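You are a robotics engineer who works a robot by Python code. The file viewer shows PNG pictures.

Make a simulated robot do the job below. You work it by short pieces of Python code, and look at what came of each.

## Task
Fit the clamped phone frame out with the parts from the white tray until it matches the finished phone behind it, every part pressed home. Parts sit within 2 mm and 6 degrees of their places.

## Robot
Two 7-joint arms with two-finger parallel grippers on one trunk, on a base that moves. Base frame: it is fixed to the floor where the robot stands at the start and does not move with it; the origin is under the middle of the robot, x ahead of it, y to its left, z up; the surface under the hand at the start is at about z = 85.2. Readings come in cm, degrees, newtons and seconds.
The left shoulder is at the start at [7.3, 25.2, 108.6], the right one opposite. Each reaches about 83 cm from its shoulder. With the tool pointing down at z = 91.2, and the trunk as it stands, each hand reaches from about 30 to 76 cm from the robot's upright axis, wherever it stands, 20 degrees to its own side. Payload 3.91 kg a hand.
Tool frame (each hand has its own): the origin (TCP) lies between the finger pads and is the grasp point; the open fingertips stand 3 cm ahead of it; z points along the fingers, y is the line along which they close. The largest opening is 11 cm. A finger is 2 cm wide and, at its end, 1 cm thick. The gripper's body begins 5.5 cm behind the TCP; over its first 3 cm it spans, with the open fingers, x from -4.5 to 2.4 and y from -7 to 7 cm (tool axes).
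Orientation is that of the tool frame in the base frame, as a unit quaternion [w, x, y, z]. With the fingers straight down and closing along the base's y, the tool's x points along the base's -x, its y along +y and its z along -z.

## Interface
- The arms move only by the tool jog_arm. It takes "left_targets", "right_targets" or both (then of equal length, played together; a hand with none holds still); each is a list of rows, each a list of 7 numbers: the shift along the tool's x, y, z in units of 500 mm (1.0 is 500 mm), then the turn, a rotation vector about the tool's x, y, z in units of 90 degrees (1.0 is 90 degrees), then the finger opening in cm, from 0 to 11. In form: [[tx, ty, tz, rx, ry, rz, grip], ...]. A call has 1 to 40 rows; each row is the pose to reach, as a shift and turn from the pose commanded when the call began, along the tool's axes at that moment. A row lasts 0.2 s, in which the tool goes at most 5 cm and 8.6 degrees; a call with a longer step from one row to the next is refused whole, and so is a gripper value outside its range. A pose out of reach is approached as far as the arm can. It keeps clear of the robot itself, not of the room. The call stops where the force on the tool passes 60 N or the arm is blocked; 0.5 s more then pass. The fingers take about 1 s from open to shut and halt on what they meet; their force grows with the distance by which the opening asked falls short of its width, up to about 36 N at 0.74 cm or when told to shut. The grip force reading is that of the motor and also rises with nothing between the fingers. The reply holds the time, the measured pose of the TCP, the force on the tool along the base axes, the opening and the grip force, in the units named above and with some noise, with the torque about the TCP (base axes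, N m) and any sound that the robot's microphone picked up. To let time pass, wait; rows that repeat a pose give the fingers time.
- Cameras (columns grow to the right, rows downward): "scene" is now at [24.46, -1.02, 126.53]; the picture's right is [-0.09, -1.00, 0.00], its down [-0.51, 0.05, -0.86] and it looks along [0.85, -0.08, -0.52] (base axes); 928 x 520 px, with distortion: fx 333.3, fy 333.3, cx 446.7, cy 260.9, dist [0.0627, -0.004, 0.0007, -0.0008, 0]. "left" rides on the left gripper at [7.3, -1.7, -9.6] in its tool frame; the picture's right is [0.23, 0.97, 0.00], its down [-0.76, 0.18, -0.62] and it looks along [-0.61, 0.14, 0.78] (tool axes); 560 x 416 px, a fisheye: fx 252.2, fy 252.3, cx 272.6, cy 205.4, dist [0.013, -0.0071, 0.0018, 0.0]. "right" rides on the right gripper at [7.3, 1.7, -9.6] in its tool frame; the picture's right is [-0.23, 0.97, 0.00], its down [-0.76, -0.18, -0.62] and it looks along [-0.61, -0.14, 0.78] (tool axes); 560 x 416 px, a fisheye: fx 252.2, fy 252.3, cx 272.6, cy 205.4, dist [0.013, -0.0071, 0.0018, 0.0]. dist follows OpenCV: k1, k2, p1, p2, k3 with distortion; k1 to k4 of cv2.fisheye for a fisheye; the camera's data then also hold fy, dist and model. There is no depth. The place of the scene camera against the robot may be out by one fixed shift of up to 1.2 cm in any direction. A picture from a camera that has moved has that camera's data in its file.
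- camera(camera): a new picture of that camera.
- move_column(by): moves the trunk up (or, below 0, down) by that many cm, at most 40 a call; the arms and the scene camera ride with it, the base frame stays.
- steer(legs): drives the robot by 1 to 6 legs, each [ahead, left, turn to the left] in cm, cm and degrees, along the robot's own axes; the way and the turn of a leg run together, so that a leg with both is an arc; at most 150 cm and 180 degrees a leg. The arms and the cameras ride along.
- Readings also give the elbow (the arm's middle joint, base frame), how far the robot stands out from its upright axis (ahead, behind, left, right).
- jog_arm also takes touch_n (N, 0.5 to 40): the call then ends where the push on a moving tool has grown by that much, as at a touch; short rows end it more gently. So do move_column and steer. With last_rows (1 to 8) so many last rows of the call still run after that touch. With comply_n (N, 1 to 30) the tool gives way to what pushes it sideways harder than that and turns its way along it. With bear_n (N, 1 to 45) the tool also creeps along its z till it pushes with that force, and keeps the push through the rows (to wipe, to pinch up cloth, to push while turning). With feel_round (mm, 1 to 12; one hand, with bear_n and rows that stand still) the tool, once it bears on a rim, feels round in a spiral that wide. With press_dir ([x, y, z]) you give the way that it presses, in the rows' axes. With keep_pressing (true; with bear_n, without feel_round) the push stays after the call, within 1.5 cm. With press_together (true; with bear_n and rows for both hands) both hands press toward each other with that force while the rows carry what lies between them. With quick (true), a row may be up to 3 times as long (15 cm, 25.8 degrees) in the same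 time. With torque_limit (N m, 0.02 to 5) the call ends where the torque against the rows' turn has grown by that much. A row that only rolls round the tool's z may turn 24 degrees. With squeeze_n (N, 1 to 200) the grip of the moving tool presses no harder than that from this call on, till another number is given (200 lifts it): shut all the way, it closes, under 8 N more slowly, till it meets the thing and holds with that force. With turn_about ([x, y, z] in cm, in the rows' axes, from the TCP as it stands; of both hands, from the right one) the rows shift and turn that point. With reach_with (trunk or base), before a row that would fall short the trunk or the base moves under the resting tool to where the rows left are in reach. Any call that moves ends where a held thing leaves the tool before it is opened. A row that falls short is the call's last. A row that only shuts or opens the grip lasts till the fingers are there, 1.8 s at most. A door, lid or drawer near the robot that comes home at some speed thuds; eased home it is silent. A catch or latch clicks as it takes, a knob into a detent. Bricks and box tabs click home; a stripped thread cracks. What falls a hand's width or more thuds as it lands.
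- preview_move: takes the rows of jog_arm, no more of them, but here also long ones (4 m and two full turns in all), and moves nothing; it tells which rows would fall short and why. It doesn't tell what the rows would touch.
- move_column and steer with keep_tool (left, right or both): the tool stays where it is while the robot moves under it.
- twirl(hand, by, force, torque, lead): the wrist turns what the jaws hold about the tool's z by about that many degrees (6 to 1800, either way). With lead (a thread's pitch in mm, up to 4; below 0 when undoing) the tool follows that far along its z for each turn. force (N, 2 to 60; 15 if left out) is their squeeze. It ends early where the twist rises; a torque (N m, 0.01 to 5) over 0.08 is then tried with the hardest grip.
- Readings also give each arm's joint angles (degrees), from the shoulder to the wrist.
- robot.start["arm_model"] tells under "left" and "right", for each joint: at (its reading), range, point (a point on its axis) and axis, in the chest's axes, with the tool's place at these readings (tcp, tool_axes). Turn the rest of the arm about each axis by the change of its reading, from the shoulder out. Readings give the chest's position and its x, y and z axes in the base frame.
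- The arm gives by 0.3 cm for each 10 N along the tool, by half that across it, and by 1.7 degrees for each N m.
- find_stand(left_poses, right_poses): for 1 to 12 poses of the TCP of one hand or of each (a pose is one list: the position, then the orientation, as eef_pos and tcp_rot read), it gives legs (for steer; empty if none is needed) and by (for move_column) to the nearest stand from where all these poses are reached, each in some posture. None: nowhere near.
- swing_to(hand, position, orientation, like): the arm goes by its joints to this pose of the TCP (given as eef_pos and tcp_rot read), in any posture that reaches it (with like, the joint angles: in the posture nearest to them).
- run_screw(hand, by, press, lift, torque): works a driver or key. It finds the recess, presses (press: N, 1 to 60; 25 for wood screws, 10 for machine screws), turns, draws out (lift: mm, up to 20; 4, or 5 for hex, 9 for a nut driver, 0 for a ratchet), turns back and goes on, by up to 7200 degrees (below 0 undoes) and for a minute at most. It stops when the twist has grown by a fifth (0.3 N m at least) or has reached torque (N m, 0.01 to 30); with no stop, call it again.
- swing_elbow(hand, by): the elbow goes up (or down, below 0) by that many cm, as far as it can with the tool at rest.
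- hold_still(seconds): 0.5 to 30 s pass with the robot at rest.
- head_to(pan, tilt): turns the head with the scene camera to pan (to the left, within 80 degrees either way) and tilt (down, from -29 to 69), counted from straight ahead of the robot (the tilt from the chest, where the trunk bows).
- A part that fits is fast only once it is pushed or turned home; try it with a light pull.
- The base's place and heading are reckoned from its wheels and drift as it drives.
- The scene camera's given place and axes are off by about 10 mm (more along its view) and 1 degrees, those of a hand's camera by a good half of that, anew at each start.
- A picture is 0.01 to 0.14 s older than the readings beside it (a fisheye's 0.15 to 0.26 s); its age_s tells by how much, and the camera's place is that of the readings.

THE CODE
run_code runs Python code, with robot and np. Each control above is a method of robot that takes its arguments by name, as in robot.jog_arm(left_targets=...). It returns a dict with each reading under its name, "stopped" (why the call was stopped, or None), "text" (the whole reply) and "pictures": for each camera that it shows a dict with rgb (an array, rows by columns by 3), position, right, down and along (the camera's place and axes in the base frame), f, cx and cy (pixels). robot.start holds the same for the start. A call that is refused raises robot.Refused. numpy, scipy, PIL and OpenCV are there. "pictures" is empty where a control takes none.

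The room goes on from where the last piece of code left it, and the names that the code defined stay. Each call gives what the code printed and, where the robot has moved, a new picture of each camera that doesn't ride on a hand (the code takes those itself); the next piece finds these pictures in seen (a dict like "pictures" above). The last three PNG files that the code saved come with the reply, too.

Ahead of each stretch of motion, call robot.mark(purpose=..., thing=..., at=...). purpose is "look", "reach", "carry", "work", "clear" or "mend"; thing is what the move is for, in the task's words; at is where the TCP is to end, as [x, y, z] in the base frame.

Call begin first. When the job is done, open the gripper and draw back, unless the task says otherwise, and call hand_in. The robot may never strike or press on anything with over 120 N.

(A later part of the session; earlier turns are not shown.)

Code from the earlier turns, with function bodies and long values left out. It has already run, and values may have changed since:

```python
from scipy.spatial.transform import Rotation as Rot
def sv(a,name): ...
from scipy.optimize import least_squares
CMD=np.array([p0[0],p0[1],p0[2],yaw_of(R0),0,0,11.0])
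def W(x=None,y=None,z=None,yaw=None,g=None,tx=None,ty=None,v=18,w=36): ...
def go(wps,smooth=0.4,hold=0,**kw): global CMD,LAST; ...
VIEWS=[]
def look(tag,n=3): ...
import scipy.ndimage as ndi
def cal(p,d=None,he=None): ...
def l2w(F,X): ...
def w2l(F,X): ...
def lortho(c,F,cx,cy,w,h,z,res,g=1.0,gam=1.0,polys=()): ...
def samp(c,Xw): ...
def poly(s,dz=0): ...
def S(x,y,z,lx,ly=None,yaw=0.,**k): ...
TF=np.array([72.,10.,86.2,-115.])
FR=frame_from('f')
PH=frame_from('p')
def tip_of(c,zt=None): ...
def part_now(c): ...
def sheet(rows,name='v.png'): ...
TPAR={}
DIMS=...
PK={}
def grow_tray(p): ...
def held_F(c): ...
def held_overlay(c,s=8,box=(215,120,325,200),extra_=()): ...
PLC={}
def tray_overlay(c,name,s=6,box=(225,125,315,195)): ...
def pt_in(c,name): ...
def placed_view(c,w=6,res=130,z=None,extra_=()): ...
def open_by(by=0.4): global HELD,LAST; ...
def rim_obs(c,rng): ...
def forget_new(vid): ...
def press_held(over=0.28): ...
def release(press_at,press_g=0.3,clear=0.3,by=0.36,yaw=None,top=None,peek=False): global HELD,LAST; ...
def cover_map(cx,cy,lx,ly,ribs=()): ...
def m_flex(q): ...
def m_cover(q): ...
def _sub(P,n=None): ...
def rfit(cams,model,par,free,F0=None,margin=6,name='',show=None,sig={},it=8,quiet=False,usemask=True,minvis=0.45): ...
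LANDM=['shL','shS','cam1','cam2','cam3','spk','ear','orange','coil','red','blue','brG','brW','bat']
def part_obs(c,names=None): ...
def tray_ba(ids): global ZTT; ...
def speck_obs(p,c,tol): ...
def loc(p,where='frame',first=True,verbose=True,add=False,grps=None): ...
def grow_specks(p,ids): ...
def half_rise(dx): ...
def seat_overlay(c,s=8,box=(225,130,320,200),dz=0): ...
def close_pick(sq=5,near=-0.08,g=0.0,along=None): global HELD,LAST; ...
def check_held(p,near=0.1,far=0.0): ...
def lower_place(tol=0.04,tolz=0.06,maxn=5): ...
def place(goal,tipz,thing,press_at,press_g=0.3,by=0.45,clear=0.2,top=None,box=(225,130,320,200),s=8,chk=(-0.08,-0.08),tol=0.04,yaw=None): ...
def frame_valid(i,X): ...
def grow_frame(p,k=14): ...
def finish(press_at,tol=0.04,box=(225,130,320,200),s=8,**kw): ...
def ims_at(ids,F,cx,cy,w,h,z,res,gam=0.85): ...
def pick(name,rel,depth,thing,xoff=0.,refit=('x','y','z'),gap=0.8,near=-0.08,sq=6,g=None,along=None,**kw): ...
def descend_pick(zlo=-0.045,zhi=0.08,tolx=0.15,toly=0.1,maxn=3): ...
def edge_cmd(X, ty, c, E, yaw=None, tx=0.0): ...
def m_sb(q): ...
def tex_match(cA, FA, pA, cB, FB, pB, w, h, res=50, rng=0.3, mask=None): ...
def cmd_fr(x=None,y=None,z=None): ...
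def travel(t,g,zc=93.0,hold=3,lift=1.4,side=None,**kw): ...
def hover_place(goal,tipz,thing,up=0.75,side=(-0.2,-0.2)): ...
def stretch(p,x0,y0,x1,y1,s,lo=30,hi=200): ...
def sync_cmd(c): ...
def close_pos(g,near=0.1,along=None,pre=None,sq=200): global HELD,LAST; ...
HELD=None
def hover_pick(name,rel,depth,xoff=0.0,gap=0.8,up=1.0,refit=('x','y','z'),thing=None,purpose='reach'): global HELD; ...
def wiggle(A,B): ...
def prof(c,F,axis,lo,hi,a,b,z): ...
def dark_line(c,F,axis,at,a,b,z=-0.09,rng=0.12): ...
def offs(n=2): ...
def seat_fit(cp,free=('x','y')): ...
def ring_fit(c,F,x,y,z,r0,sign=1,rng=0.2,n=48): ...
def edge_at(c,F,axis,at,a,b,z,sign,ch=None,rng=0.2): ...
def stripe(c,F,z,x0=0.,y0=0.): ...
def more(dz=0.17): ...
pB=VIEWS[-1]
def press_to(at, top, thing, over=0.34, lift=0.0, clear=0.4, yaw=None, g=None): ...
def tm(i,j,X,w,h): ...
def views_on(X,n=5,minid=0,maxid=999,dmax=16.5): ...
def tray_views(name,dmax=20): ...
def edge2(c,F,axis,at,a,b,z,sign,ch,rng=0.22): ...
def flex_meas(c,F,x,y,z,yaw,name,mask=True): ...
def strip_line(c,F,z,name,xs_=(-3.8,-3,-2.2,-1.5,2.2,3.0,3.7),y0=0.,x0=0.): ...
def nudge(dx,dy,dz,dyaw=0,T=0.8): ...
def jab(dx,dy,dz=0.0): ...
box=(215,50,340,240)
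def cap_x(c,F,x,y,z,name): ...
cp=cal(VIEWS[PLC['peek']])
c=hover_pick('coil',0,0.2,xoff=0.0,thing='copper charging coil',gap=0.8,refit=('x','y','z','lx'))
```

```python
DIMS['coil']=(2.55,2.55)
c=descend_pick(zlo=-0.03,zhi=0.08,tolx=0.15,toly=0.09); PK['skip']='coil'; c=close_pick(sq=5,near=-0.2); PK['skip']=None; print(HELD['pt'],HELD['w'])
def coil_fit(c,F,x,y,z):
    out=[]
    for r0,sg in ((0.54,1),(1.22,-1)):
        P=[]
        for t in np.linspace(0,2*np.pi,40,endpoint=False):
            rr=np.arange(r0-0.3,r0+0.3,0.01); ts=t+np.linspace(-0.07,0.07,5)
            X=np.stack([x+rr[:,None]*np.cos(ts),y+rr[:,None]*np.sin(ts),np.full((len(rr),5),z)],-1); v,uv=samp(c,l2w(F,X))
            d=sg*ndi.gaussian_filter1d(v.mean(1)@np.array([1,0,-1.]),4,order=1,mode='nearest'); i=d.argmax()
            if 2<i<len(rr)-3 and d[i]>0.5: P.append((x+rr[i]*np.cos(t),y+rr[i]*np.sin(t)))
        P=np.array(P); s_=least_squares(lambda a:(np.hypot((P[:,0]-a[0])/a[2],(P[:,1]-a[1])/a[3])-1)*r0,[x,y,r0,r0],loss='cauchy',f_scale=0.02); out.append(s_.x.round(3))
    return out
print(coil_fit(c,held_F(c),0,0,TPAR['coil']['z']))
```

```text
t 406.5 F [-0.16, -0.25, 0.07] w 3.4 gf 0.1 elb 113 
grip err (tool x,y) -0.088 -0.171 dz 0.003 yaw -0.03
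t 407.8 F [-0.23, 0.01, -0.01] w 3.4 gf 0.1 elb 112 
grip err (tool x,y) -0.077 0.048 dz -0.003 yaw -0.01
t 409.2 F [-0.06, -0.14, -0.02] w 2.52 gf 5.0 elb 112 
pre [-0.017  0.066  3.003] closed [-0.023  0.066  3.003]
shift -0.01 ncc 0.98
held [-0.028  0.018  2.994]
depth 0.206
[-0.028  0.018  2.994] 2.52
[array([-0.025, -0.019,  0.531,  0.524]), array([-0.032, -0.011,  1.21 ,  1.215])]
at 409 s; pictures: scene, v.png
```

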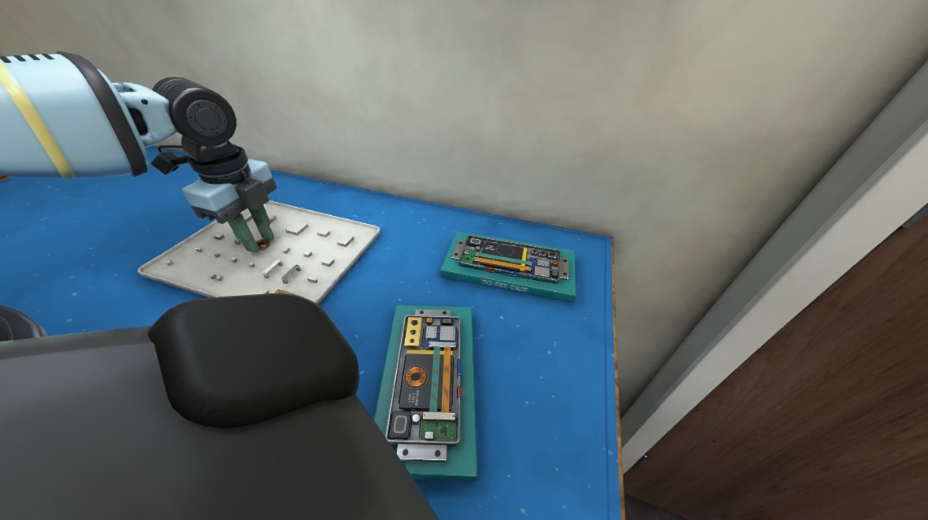

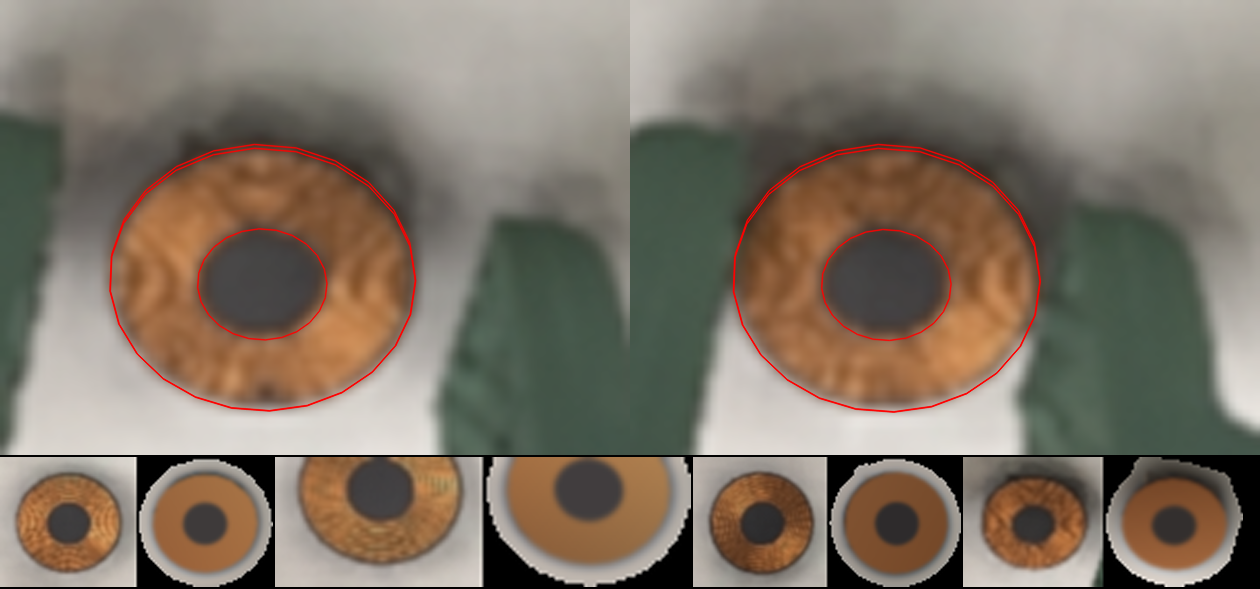

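```python
LANDM.remove('coil'); HELD['pt'][0]+=0.025; HELD['pt'][1]-=0.013
c=hover_place([-1.028,1.385,0.32,0.0],0.37,'copper charging coil',side=(0.22,0.15))
f=coil_fit(c,held_F(c),0,0,TPAR['coil']['z']); print(f)
box=(215,105,335,205); a=held_overlay(c,7,box,extra_=[poly(S(-1.028,1.385,0.245,2.84,2.84,kind='c'))])
if np.abs(f[0][:2]).max()<0.06 and abs(f[1][2]-f[1][3])<0.06:
    c=lower_place(tol=0.06,tolz=0.06,maxn=1); offs(); a=np.hstack([a,held_overlay(c,7,box)])
sv(a,'v.png')
```

```text
t 413.3 F [0.04, -0.21, -0.23] w 2.52 gf 5.7 elb 106 
release top z 0.58, drop 0.26
loc v217 frame 14/17 mat 10/11 marks [0.4 0.4] lines 19 (0.09) pts 0.15 sd 0.010 true-cmd [-0.11  0.11 -0.02] [ 0.06 -0.26  0.2 ]
part at [-0.78   1.544  1.347  0.197] err [-0.248 -0.159 -0.771 -0.197] tip z 1.141 tilt [-0.219  0.145]
[array([ 0.004, -0.007,  0.534,  0.526]), array([-0.001,  0.   ,  1.23 ,  1.225])]
   off [ 0.022 -0.07  -0.028  0.175] tip z 0.342 Fz 0.22 
217 cmd [-0.715  1.673  4.36 ] true-cmd [-0.06  -0.145 -0.019] [110.8, 52.6, -72.7, 90.6, 83.9, -99.6, -18.6]
218 cmd [-0.963  1.514  3.589] true-cmd [-0.038 -0.214 -0.047] [109.8, 53.1, -72.8, 91.4, 83.6, -98.7, -18.4]
at 415 s; pictures: scene, v.png
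```

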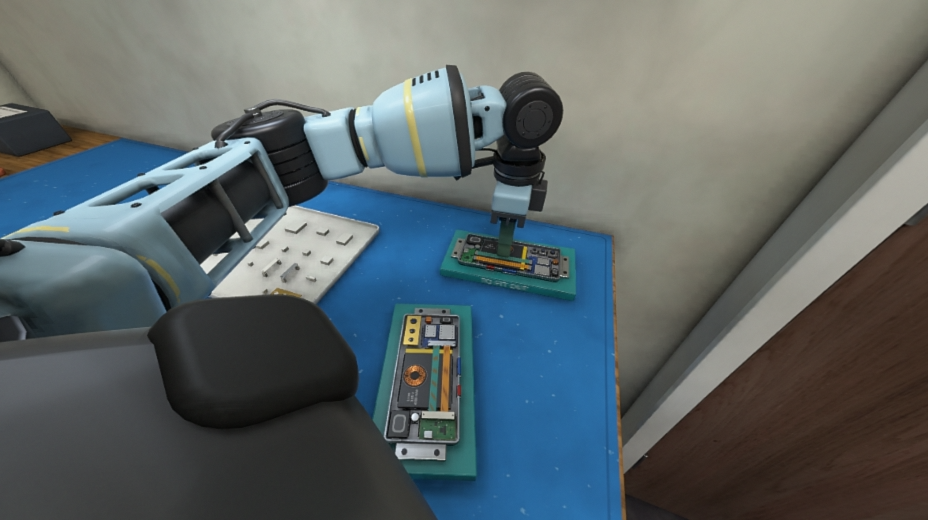

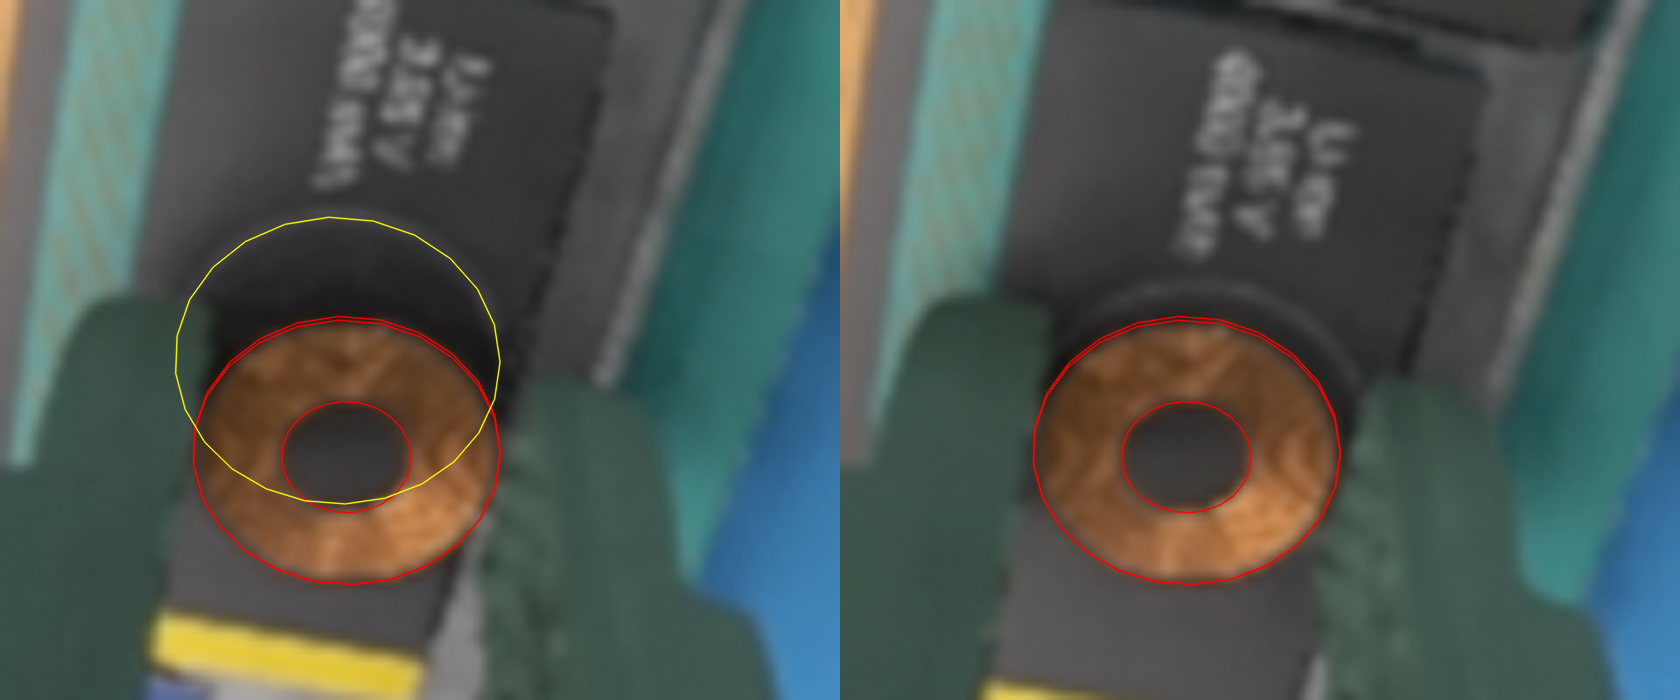

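```python
c=nudge(0.0,0.075,0.05,T=0.7)
if np.abs(part_now(c)-PLC['rel'])[:2].max()<0.075:
    c=release([-1.03,1.39],press_g=0.3,clear=0.05,by=0.42,peek=True,top=0.5)
    cp=cal(VIEWS[PLC['peek']]); print(coil_fit(cp,FR,-1.028,1.385,0.32)); sv(seat_overlay(cp,7,box),'v.png')
```

```text
t 416.3 F [-0.16, 0.11, -0.07] w 2.52 gf 5.3 elb 106 
off [-0.004  0.033 -0.018  0.182] tip [-1.096  1.432  0.352] [109.9, 53.1, -72.8, 91.2, 83.5, -98.7, -18.6]
t 417.3 F [-0.13, 0.19, -0.05] w 2.94 gf 0.0 elb 106 
after opening: picture shift 0.06 (= drop 0.10) ncc 0.91 tip moved [ 0.002 -0.001  0.002]
t 419.2 F [0.02, -0.02, -0.05] w 0.23 gf 0.0 elb 106 
tip [-0.967  1.357  0.788]
[array([-1.009,  1.408,  0.519,  0.529]), array([-1.007,  1.421,  1.237,  1.225])]
at 419 s; pictures: scene, v.png
```

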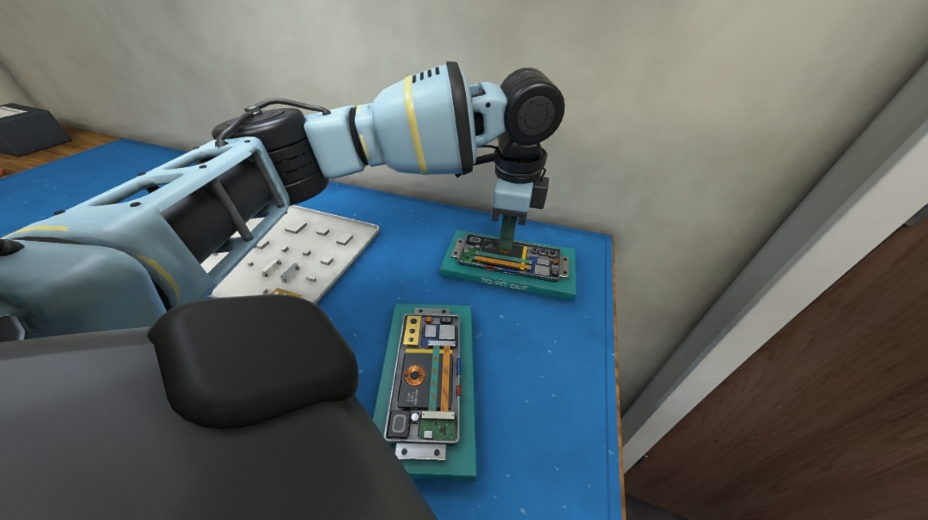

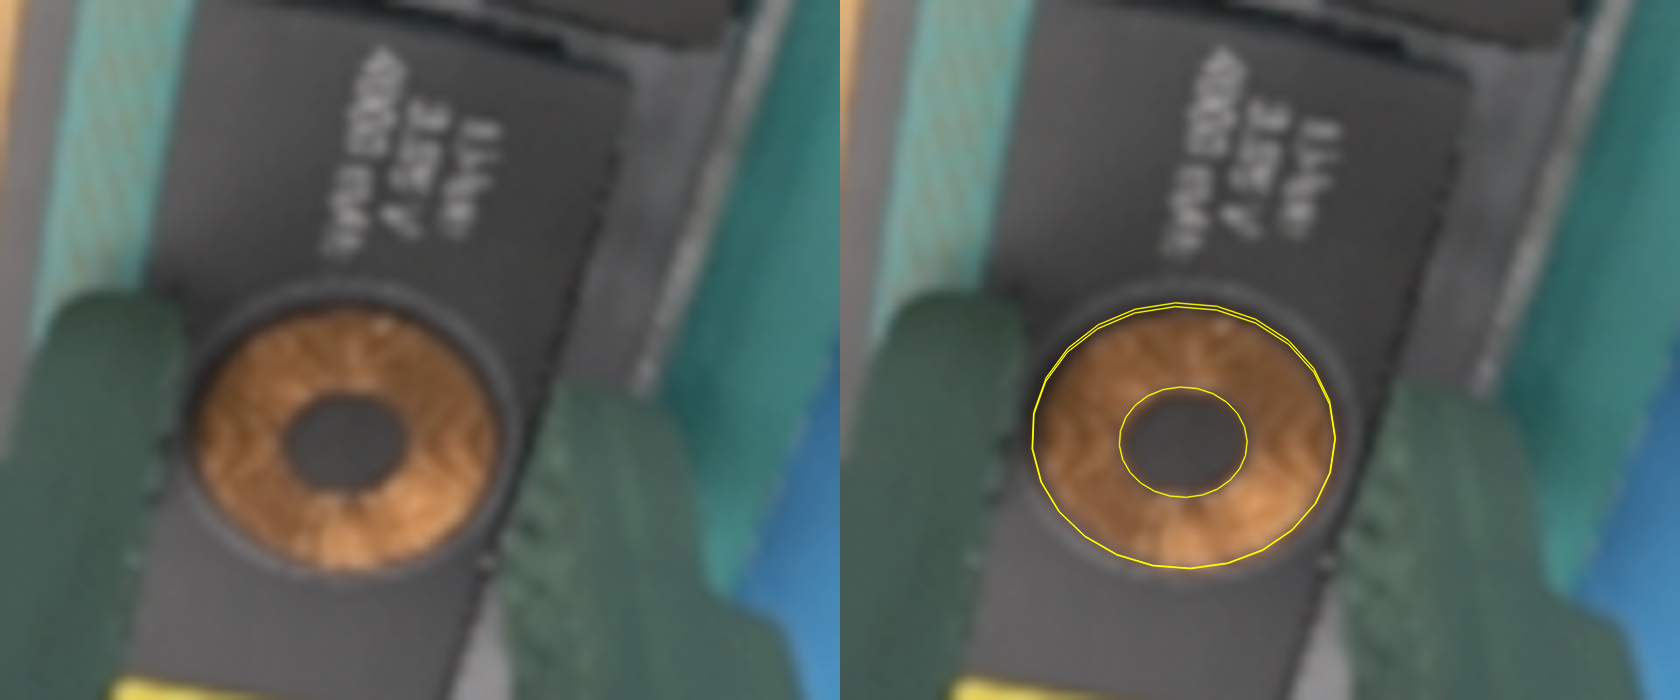

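```python
r=press_to([-0.967,1.357],0.295,'copper charging coil',over=0.4)
c=cal(VIEWS[-1]); sv(seat_overlay(c,7,(205,95,345,205)),'v.png')
print(tex_match(cal(pB),FR,[-3.5,1.35,0.24],c,FR,[-3.5,1.35,0.24],1.6,1.6))
```

```text
t 420.9 F [0.19, 0.64, 8.34] w 0.23 gf 0.1 elb 105 
pressed: tip [-0.977  1.372  0.289] HEARD None
[-3.52   1.389  0.934]
at 421 s; pictures: scene, v.png
```

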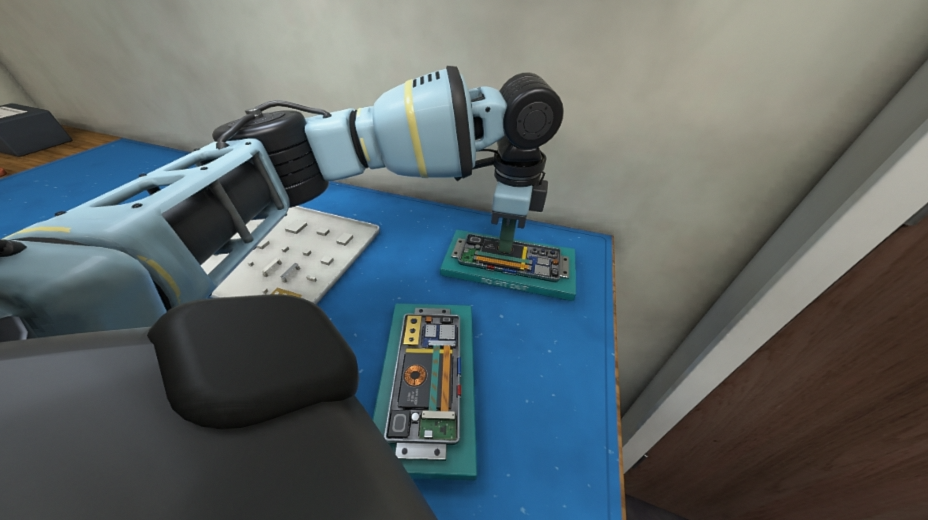

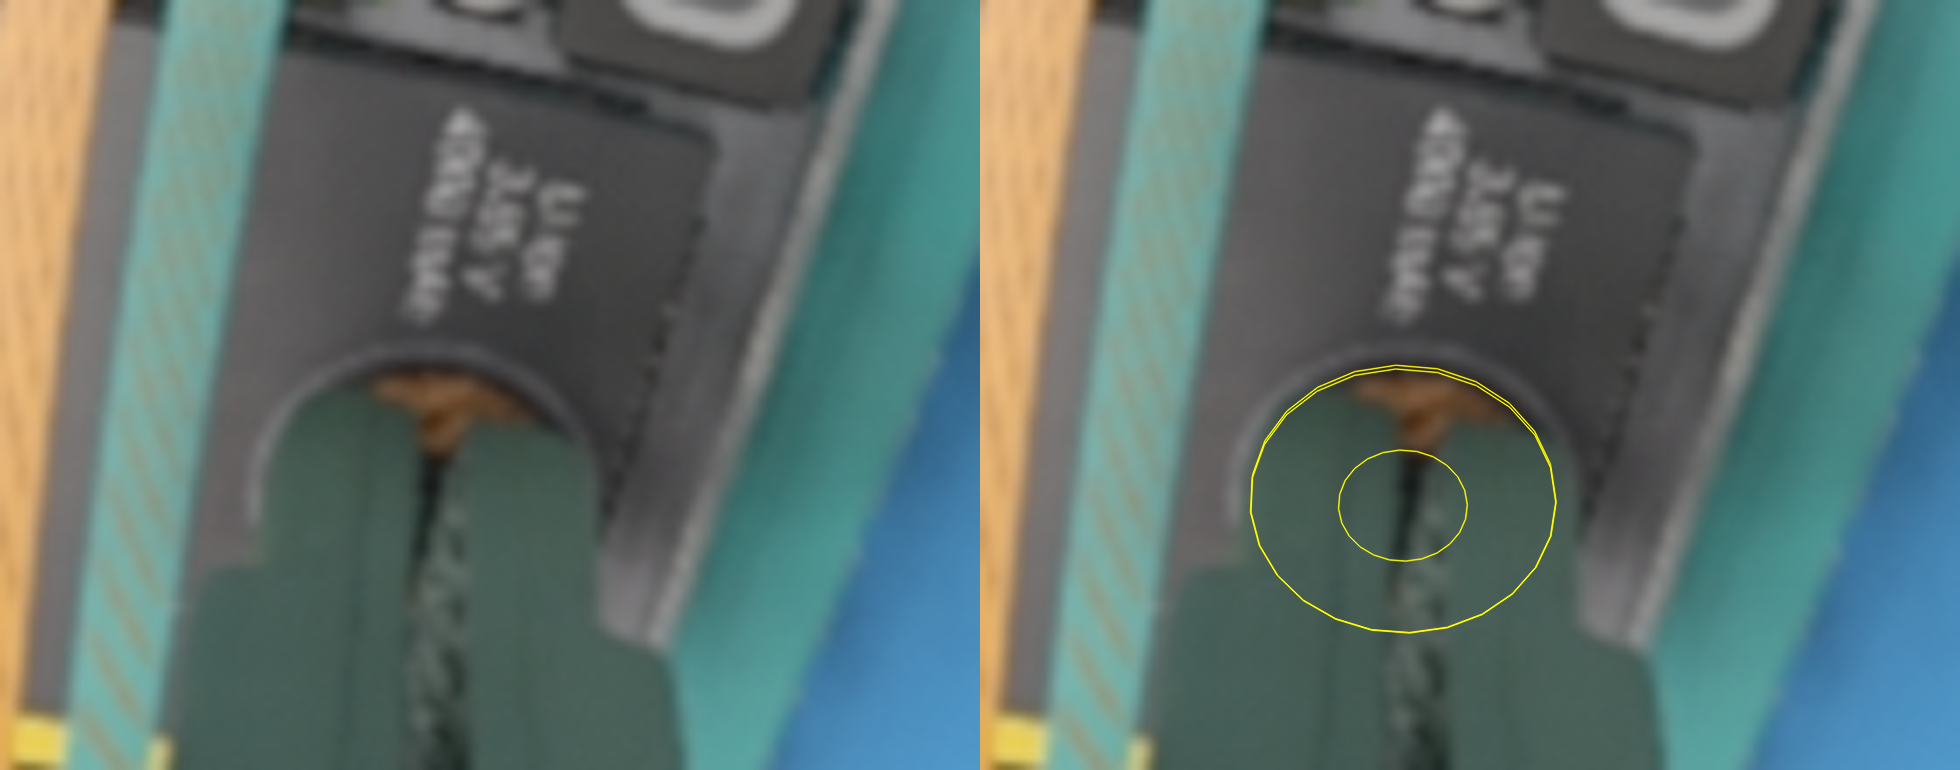

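```python
pC=VIEWS[-1]
a=w2l(FR,CMD[:3]); B=cmd_fr(a[0],a[1]-0.14,a[2]+0.3)
r=go([W(z=CMD[2]+0.3,v=1.5),W(*B,v=0.4)],smooth=0.15,hold=2)
p=look('fr',n=5); c=loc(p,verbose=False); print('tip',w2l(FR,tip_of(c)),'F frame',Rot.from_euler('z',-FR[3],degrees=True).apply(r['left_mean force']),r.get('heard'))
print('text',tex_match(cal(pC),FR,[-3.5,1.35,0.24],c,FR,[-3.5,1.35,0.24],1.6,1.6))
sv(np.hstack([lortho(cal(v),FR,-1.9,1.39,3.4,1.8,0.33,230,g=0.5,gam=0.7) for v in (pC,p)]),'v.png')
```

```text
t 422.2 F [1.2, -1.39, 2.75] w 0.24 gf 0.1 elb 105 
tip [-1.003  1.281  0.296] F frame [0.884 1.609 2.75 ] None
text [-3.511  1.302  0.864]
at 422 s; pictures: scene, v.png
```

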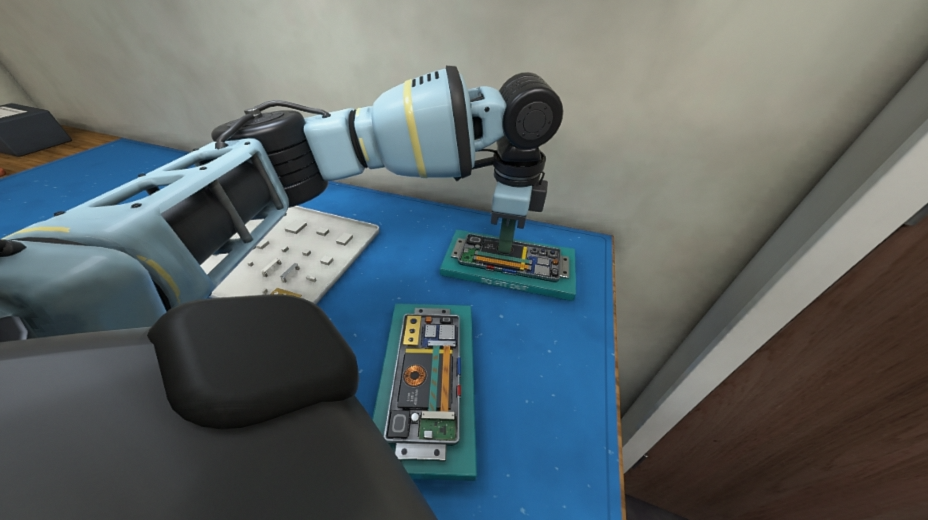

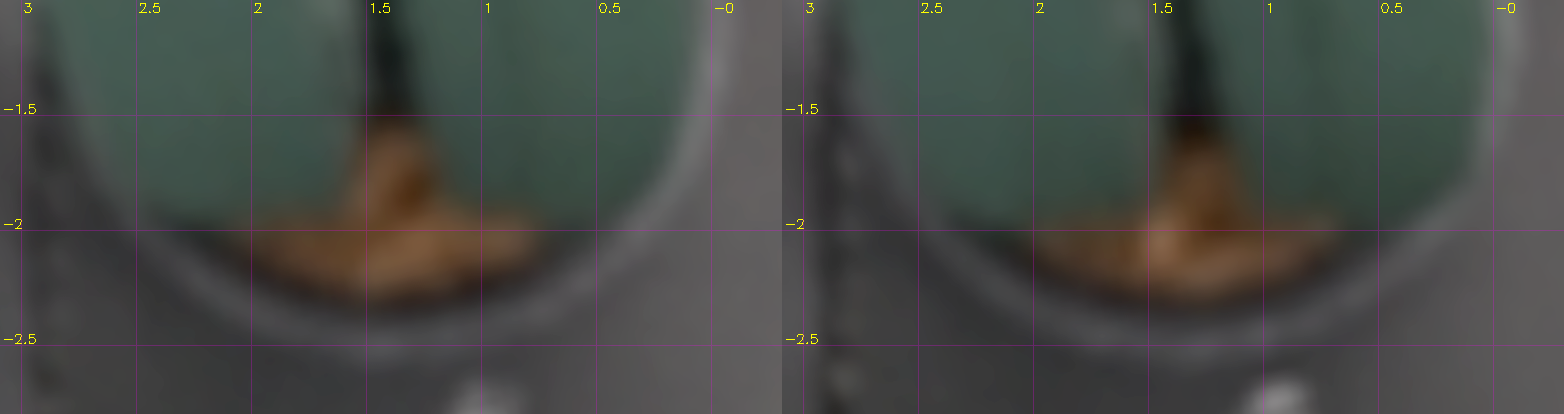

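```python
a=w2l(FR,CMD[:3]); B=cmd_fr(a[0]+0.02,a[1]+0.12,a[2]+0.05)
go([W(*B,v=0.4),W(z=B[2]+0.6,v=2.5)],smooth=0.15,hold=2)
p=look('fr',n=5); c=loc(p,verbose=False)
print('text',tex_match(cal(pC),FR,[-3.5,1.35,0.24],c,FR,[-3.5,1.35,0.24],1.6,1.6)); im0=lortho(c,FR,-1.9,1.39,3.4,1.8,0.33,230,g=0.5,gam=0.7)
cover_map(-1.03,1.385,2.6,2.6)
for v in VIEWS[102:109]: print(v['id'],w2l(FR,tip_of(cal(v))).round(2))
PK['skip']=None
for n in ('brW','brG'): TPAR[n].update(lw=0.3,ly=3.42)
c=hover_pick('brW',0,0.2,xoff=0.0,thing='white connector bracket',gap=0.8,refit=('x','y','z','lx','ly')); grow_tray(VIEWS[-1])
sheet([im0,tray_overlay(c,'brW',7,(205,105,345,200))]+PK['rows'])
```

```text
t 423.5 F [-0.21, 0.08, -0.18] w 0.24 gf 0.1 elb 106 
text [-3.495  1.328  0.925]
102 [ 0.42 -3.68  0.99]
103 [ 0.38 -3.8   0.61]
104 [ 0.41 -3.81  0.14]
105 [ 0.41 -3.81  0.16]
106 [ 0.41 -3.81  0.26]
107 [ 0.43 -3.82  0.06]
108 [ 0.36 -3.74  0.07]
t 427.2 F [0.47, 0.09, 0.04] w 4.19 gf 0.1 elb 113 
loc v225 tray 2/4 matT 15/18 marks [0.3 0.5] lines 11 (0.13) pts 0.23 sd 0.013 true-cmd [-0.23  0.08 -0.06] [-0.01  0.07  0.04]
brW[125, 24, 66, 98, 225] x 3.046(1) y -5.128(2) z 0.395(4) lx 0.707(3) ly 3.364(6) rms 8.4 nv 5
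grew 6 0
at 427 s; pictures: scene, v.png
```

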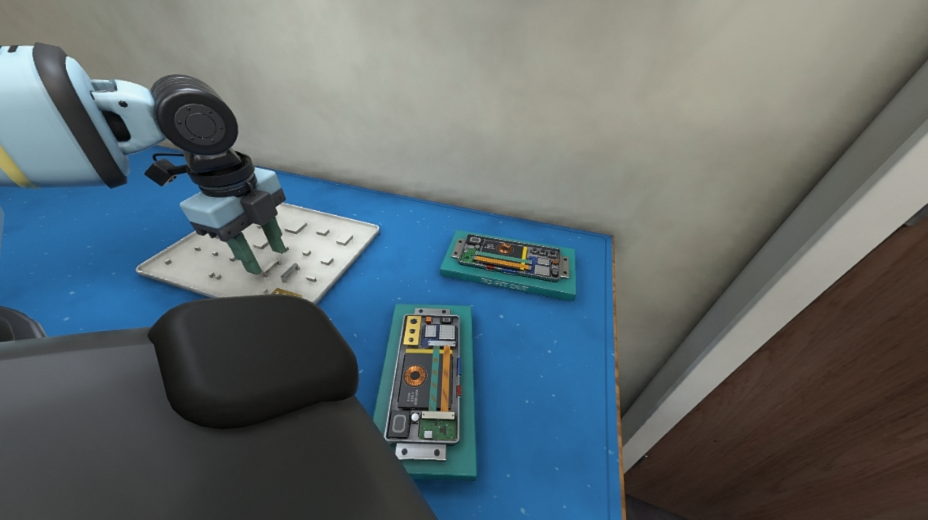

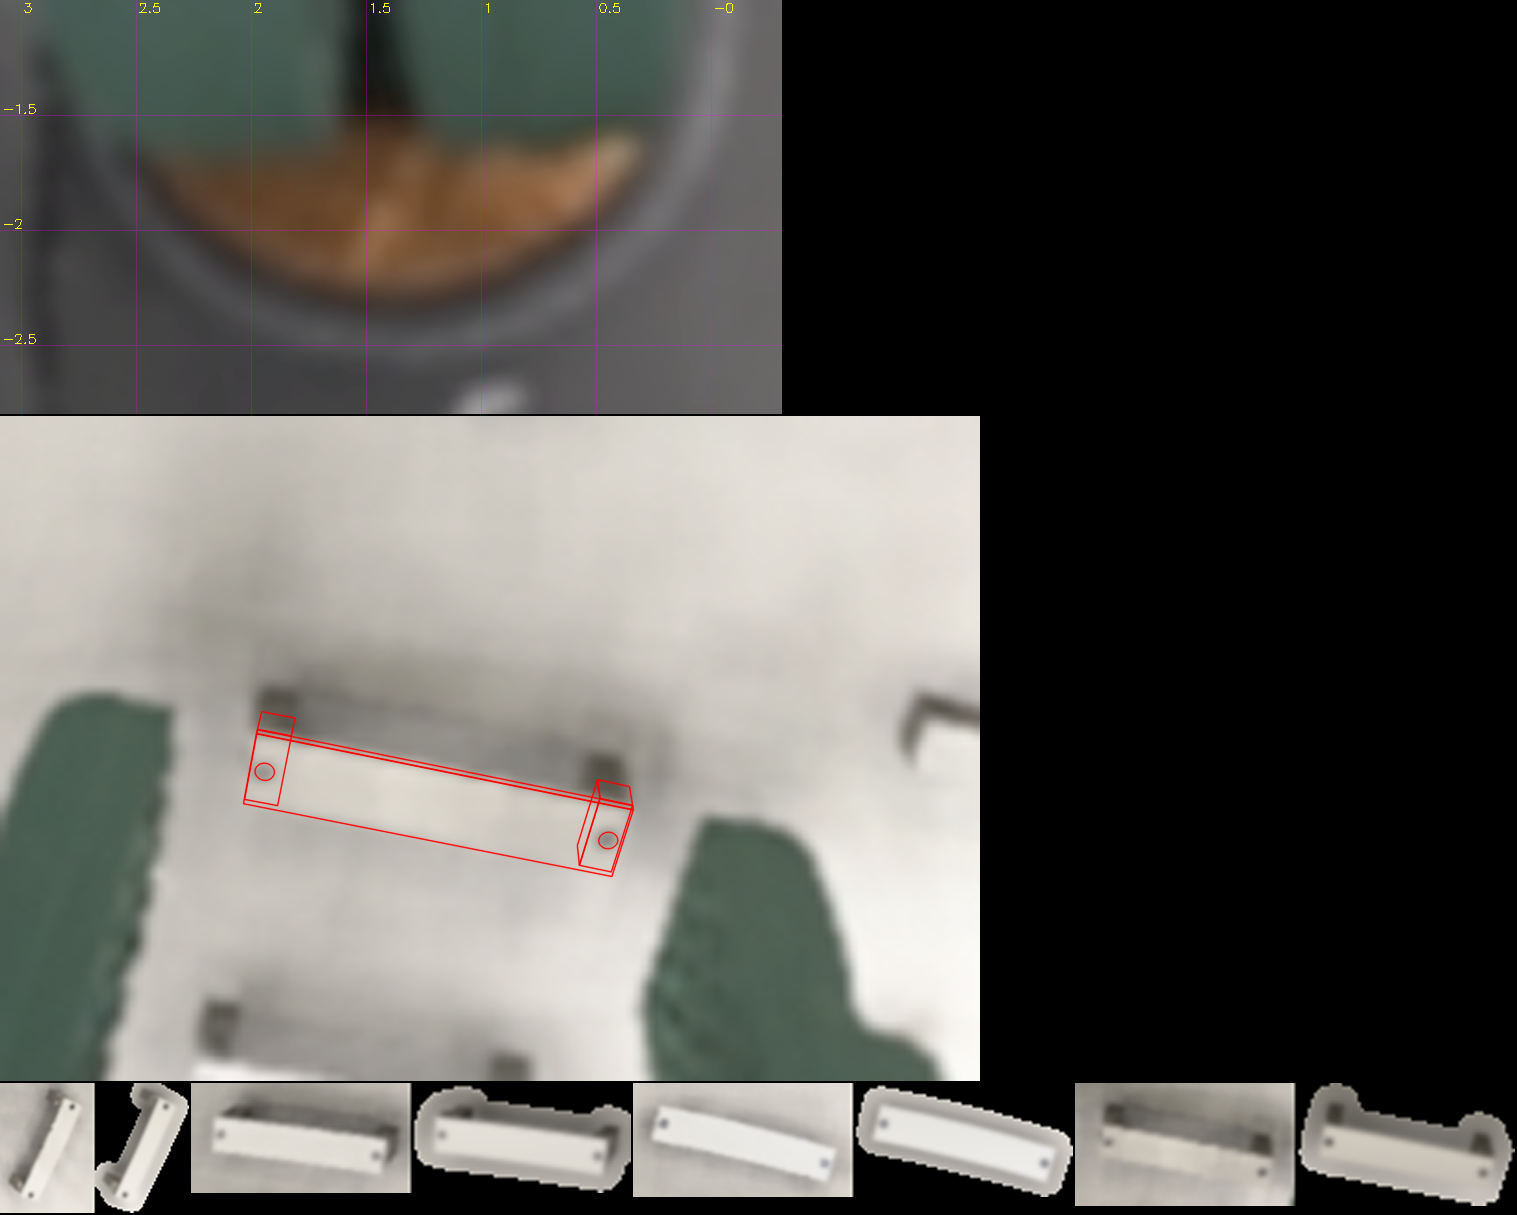

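```python
def dot_at(c,F,x,y,z,R=0.13):
    X=np.array([x,y],float)
    for it in range(3):
        o=np.arange(-R,R+1e-6,0.01); G=np.stack(np.meshgrid(X[0]+o,X[1]+o,indexing='ij'),-1); v,uv=samp(c,l2w(F,np.concatenate([G,np.full(G.shape[:2]+(1,),z)],-1))); v=v.mean(-1)
        rr=np.hypot(*(G-X).transpose(2,0,1)); m=rr<=R; bg=np.percentile(v[m],75); d=np.clip(bg-v,0,None)*m; w=np.clip(d-0.5*d.max(),0,None)
        if d.max()<6: return np.full(2,np.nan)
        X=(G*w[...,None]).sum((0,1))/w.sum()
    return X
def br_meas(c,F,x,y,z,yaw=0):
    k=np.radians(yaw); D=np.array([dot_at(c,F,x-s*1.55*k,y+s*1.55,z) for s in (1,-1)]); d=D[0]-D[1]
    return np.r_[D.mean(0),np.degrees(-d[0]/d[1]),np.hypot(*d)].round(3)
def br_tri(name,ids):
    q=TPAR[name]; A=[];b=[]
    for i in ids:
        c=cal(VIEWS[i]); m=br_meas(c,TF,q['x'],q['y'],q['z'],q['yaw']); cp=w2l(TF,c['position']); sl=(m[:2]-cp[:2])/(cp[2]-q['z']); print(name,i,m,sl.round(2))
        if np.isfinite(m).all() and abs(m[3]-3.1)<0.08: A+=[[1,0,sl[0]],[0,1,sl[1]]]; b+=list(m[:2])
    s_=np.linalg.lstsq(np.array(A+[[0,0,0.25]]),np.array(b+[0]),rcond=None)[0]; print('->',s_.round(3)); return s_
s_=br_tri('brW',(7,24,66,98,139,191,225))
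if abs(s_[2])<0.06: TPAR['brW'].update(x=s_[0],y=s_[1],z=TPAR['brW']['z']+s_[2])
DIMS['brW']=DIMS['brG']=(0.71,3.4)
c=descend_pick(zlo=-0.03,zhi=0.08,tolx=0.2,toly=0.09); q=TPAR['brW']; print(br_meas(c,TF,q['x'],q['y'],q['z'],q['yaw']))
PK['skip']='brW'; PK['rows']=[]; c=close_pick(sq=6,near=0.1); PK['skip']=None; print(HELD['pt'],HELD['w'],br_meas(c,held_F(c),0,0,q['z']))
sv(np.hstack([tray_overlay(cal(VIEWS[-2]),'brW',7,(215,125,335,200)),held_overlay(c,7,(215,125,335,200))]),'v.png')
```

```text
brW 7 [ 3.018 -5.129 -0.857  3.098] [-0.33  0.01]
brW 24 [ 3.011 -5.129 -0.719  3.112] [-0.68  0.22]
brW 66 [ 3.037 -5.04  -0.4    3.336] [ 0.34 -0.28]
brW 98 [ 3.045 -5.122 -0.711  3.114] [0.   0.07]
brW 139 [nan nan nan nan] [nan nan]
brW 191 [nan nan nan nan] [nan nan]
brW 225 [ 3.049 -5.147 -0.248  3.1  ] [0.54 0.1 ]
-> [ 3.034 -5.135  0.031]
t 428.7 F [0.13, 0.17, -0.13] w 4.19 gf 0.1 elb 113 
grip err (tool x,y) -0.015 -0.093 dz -0.035 yaw -0.02
t 429.8 F [0.19, -0.34, -0.01] w 4.19 gf 0.1 elb 113 
grip err (tool x,y) 0.021 0.010 dz 0.060 yaw -0.03
[ 3.024 -5.131 -0.491  3.088]
t 431.4 F [-0.15, 0.03, -0.09] w 3.38 gf 7.3 elb 113 
pre [0.081 0.028 2.94 ] closed [0.084 0.026 2.941]
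shift -0.02 ncc 0.97
held [0.074 0.018 2.923]
depth 0.277
[0.074 0.018 2.923] 3.38 [-0.032  0.028  0.369  3.304]
at 431 s; pictures: scene, v.png
```

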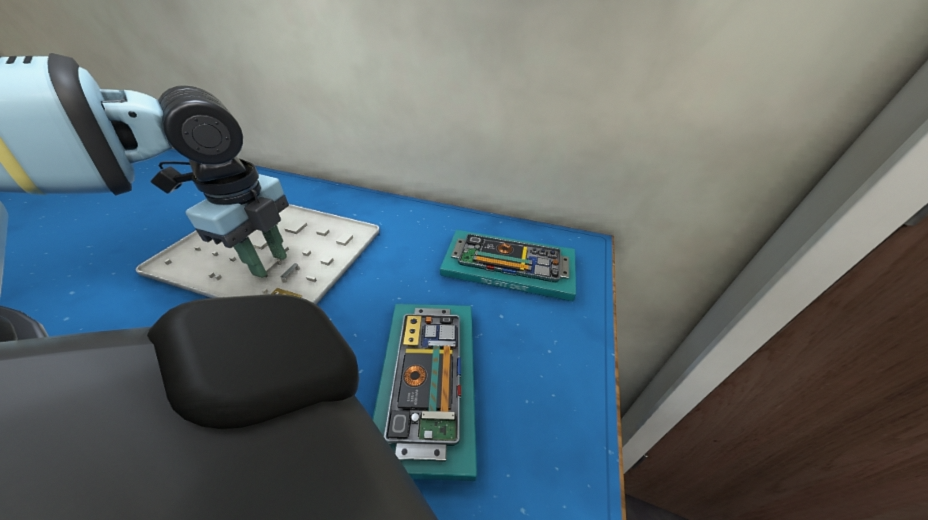

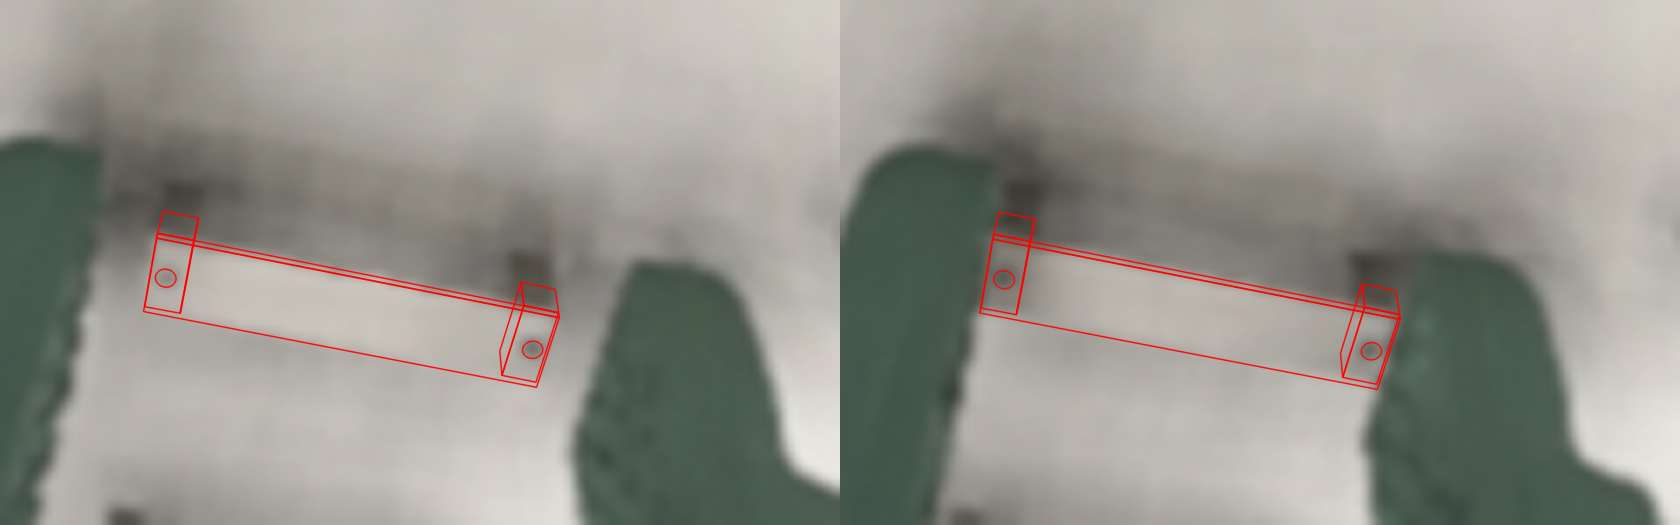

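```python
def br_x(c,F,x,y,z):
    out=[]
    for s in (1,-1):
        o=np.arange(-0.3,0.3001,0.01); t=np.linspace(-0.06,0.05,12)*s+y+s*1.55; X=np.zeros((len(o),len(t),3)); X[...,0]=x+o[:,None]; X[...,1]=t; X[...,2]=z
        v,uv=samp(c,l2w(F,X)); d=ndi.gaussian_filter1d(v.mean((1,2)),4,order=2,mode='nearest'); d[np.abs(o)>0.16]=0; w=np.clip(d-0.4*d.max(),0,None); out.append((w*o).sum()/w.sum())
    return np.r_[np.mean(out),np.degrees(-(out[0]-out[1])/3.1)].round(3)
zb=TPAR['brW']['z']; e=br_x(c,held_F(c),0,0,zb); print('pre',br_x(cal(VIEWS[-2]),TF,TPAR['brW']['x'],TPAR['brW']['y'],zb),'held',e)
HELD['pt'][0]-=e[0]; HELD['pt'][1]=0.01; LANDM.remove('brW')
c=hover_place([-5.42,-1.564,0.39,0.0],0.37,'white connector bracket',side=(0.24,0.2)); e=br_x(c,held_F(c),0,0,zb); print(e)
box=(205,115,345,205); fen=[poly(S(-5.42,y,0,0.64,0.44)) for y in (-0.015,-3.113)]; a=held_overlay(c,6,box,extra_=fen)
if abs(e[0])<0.03 and abs(e[1])<0.8:
    PLC['rel'][3]=part_now(c)[3] if abs(part_now(c)[3])<0.45 else 0
    c=lower_place(tol=0.03,tolz=0.06,maxn=1); offs(); PLC['rel'][3]=0; print(part_now(c),br_x(c,held_F(c),0,0,zb)); a=np.hstack([a,held_overlay(c,6,box,extra_=fen)])
sv(a,'v.png')
```

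```text
pre [-0.008 -0.256] held [-0.017 -0.094]
t 435.1 F [0.17, 0.47, 0.32] w 3.38 gf 7.7 elb 106 
release top z 0.65, drop 0.26
loc v229 frame 8/9 mat 13/15 marks [0.5 0.5] lines 17 (0.16) pts 0.09 sd 0.009 true-cmd [-0.19  0.1  -0.05] [-0.14 -0.12 -0.15]
part at [-5.112 -1.426  1.389 -0.145] err [-0.308 -0.138 -0.742  0.145] tip z 1.112 tilt [-0.16  -0.091]
[-0.002 -0.228]
   off [ 0.07   0.089 -0.045  0.011] tip z 0.325 Fz 1.88 
   in touch
229 cmd [-4.992 -1.231  4.36 ] true-cmd [-0.033 -0.213 -0.047] [107.7, 61.4, -71.2, 102.0, 85.6, -98.6, -16.2]
230 cmd [-5.301 -1.369  3.618] true-cmd [ 0.038 -0.122 -0.092] [106.7, 61.8, -71.3, 102.4, 85.1, -97.6, -16.4]
[-5.35  -1.475  0.602 -0.134] [-0.003 -0.207]
at 437 s; pictures: scene, v.png
```

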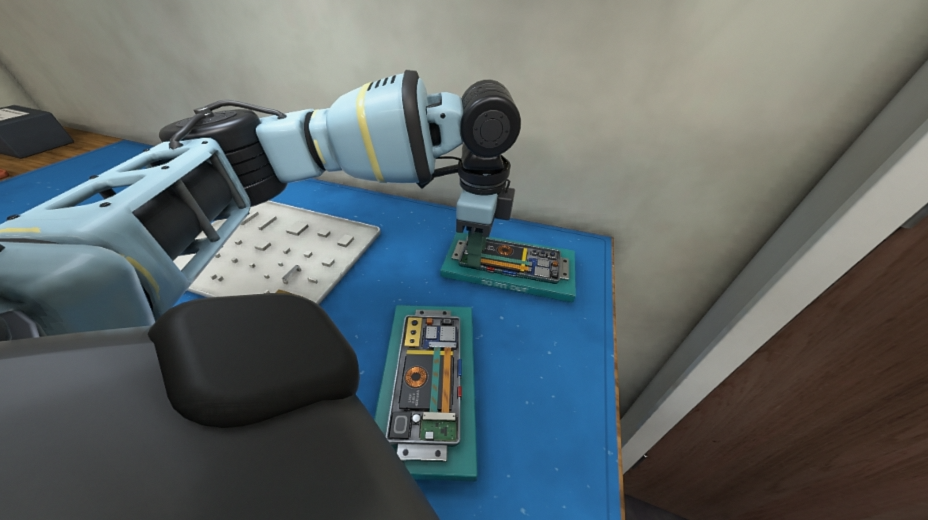

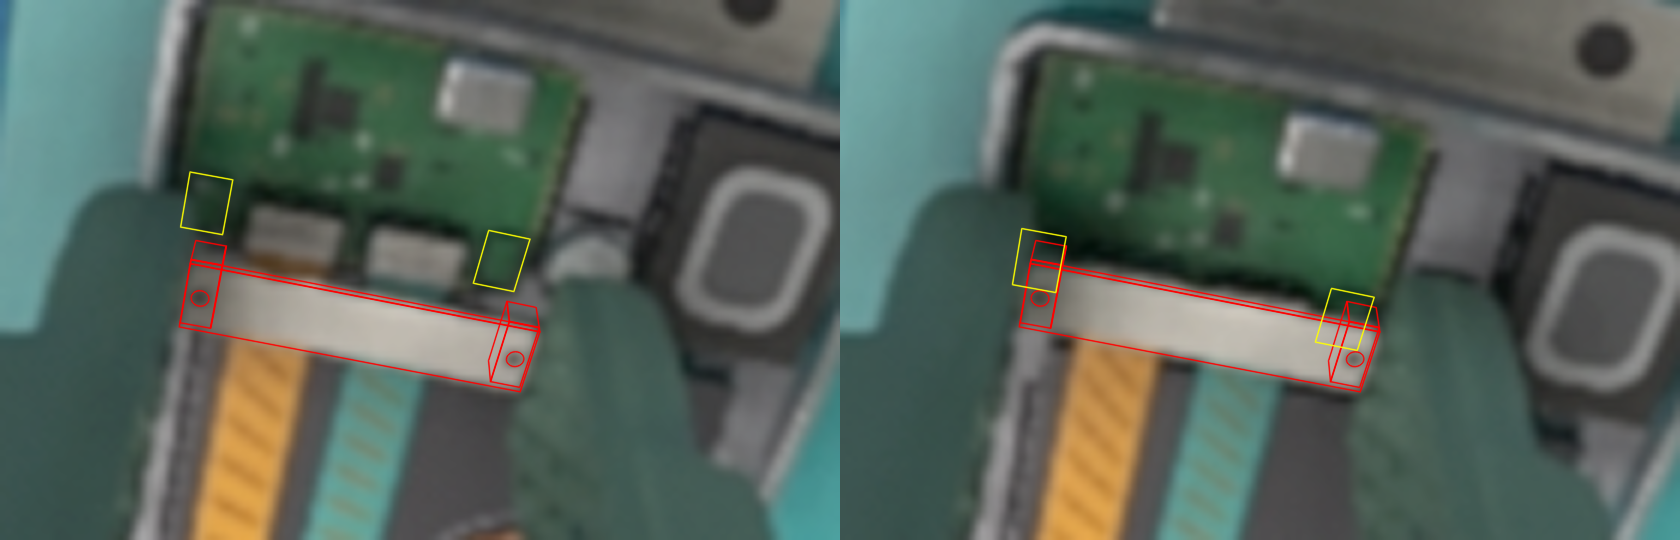

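```python
c=nudge(0.0,0.0,0.14,T=0.4)
```

```text
t 437.7 F [-0.23, 0.13, 0.48] w 3.38 gf 7.7 elb 106 
off [ 0.009 -0.043  0.055 -0.129] tip [-5.38  -1.598  0.425] [106.8, 62.0, -71.2, 102.7, 85.2, -97.8, -16.2]
at 438 s; pictures: scene
```

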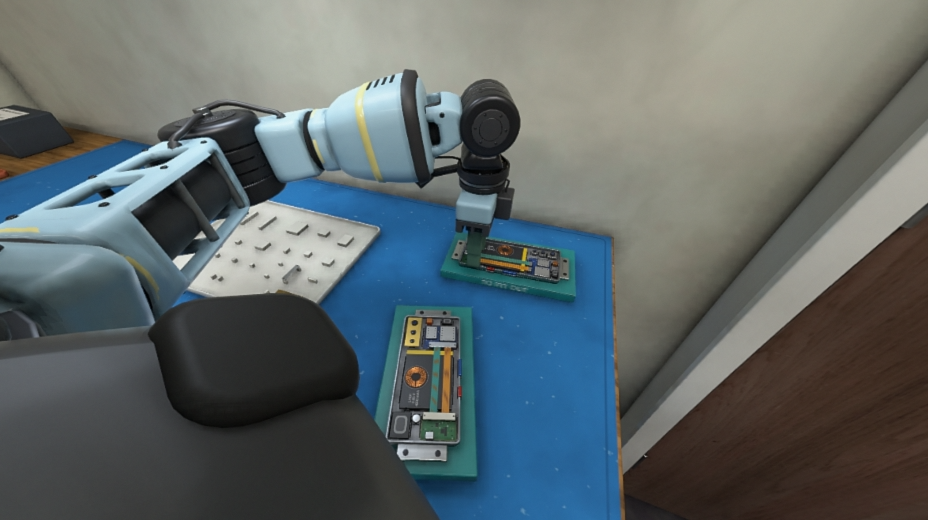

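```python
c=release([-5.42,-1.56],press_g=0.0,clear=0.02,by=0.42,peek=True,top=0.5)
cp=cal(VIEWS[PLC['peek']]); print(br_meas(cp,FR,-5.42,-1.564,0.39),br_x(cp,FR,-5.42,-1.564,0.39)); print('phone',br_meas(cal(VIEWS[0]),PH,-5.42,-1.564,0.39)); sv(seat_overlay(cp,6,box),'v.png')
```

```text
t 438.7 F [-0.03, -0.12, -0.01] w 3.78 gf 0.1 elb 106 
after opening: picture shift 0.15 (= drop 0.26) ncc 0.99 tip moved [-0.008  0.013  0.01 ]
t 440.8 F [0.0, 0.29, -0.06] w 0.0 gf 28.0 elb 106 
tip [-5.359 -1.519  0.91 ]
[-5.425 -1.692 -1.238  3.334] [ 0.024 -0.228]
phone [-5.399 -1.68  -0.017  3.371]
at 441 s; pictures: scene, v.png
```

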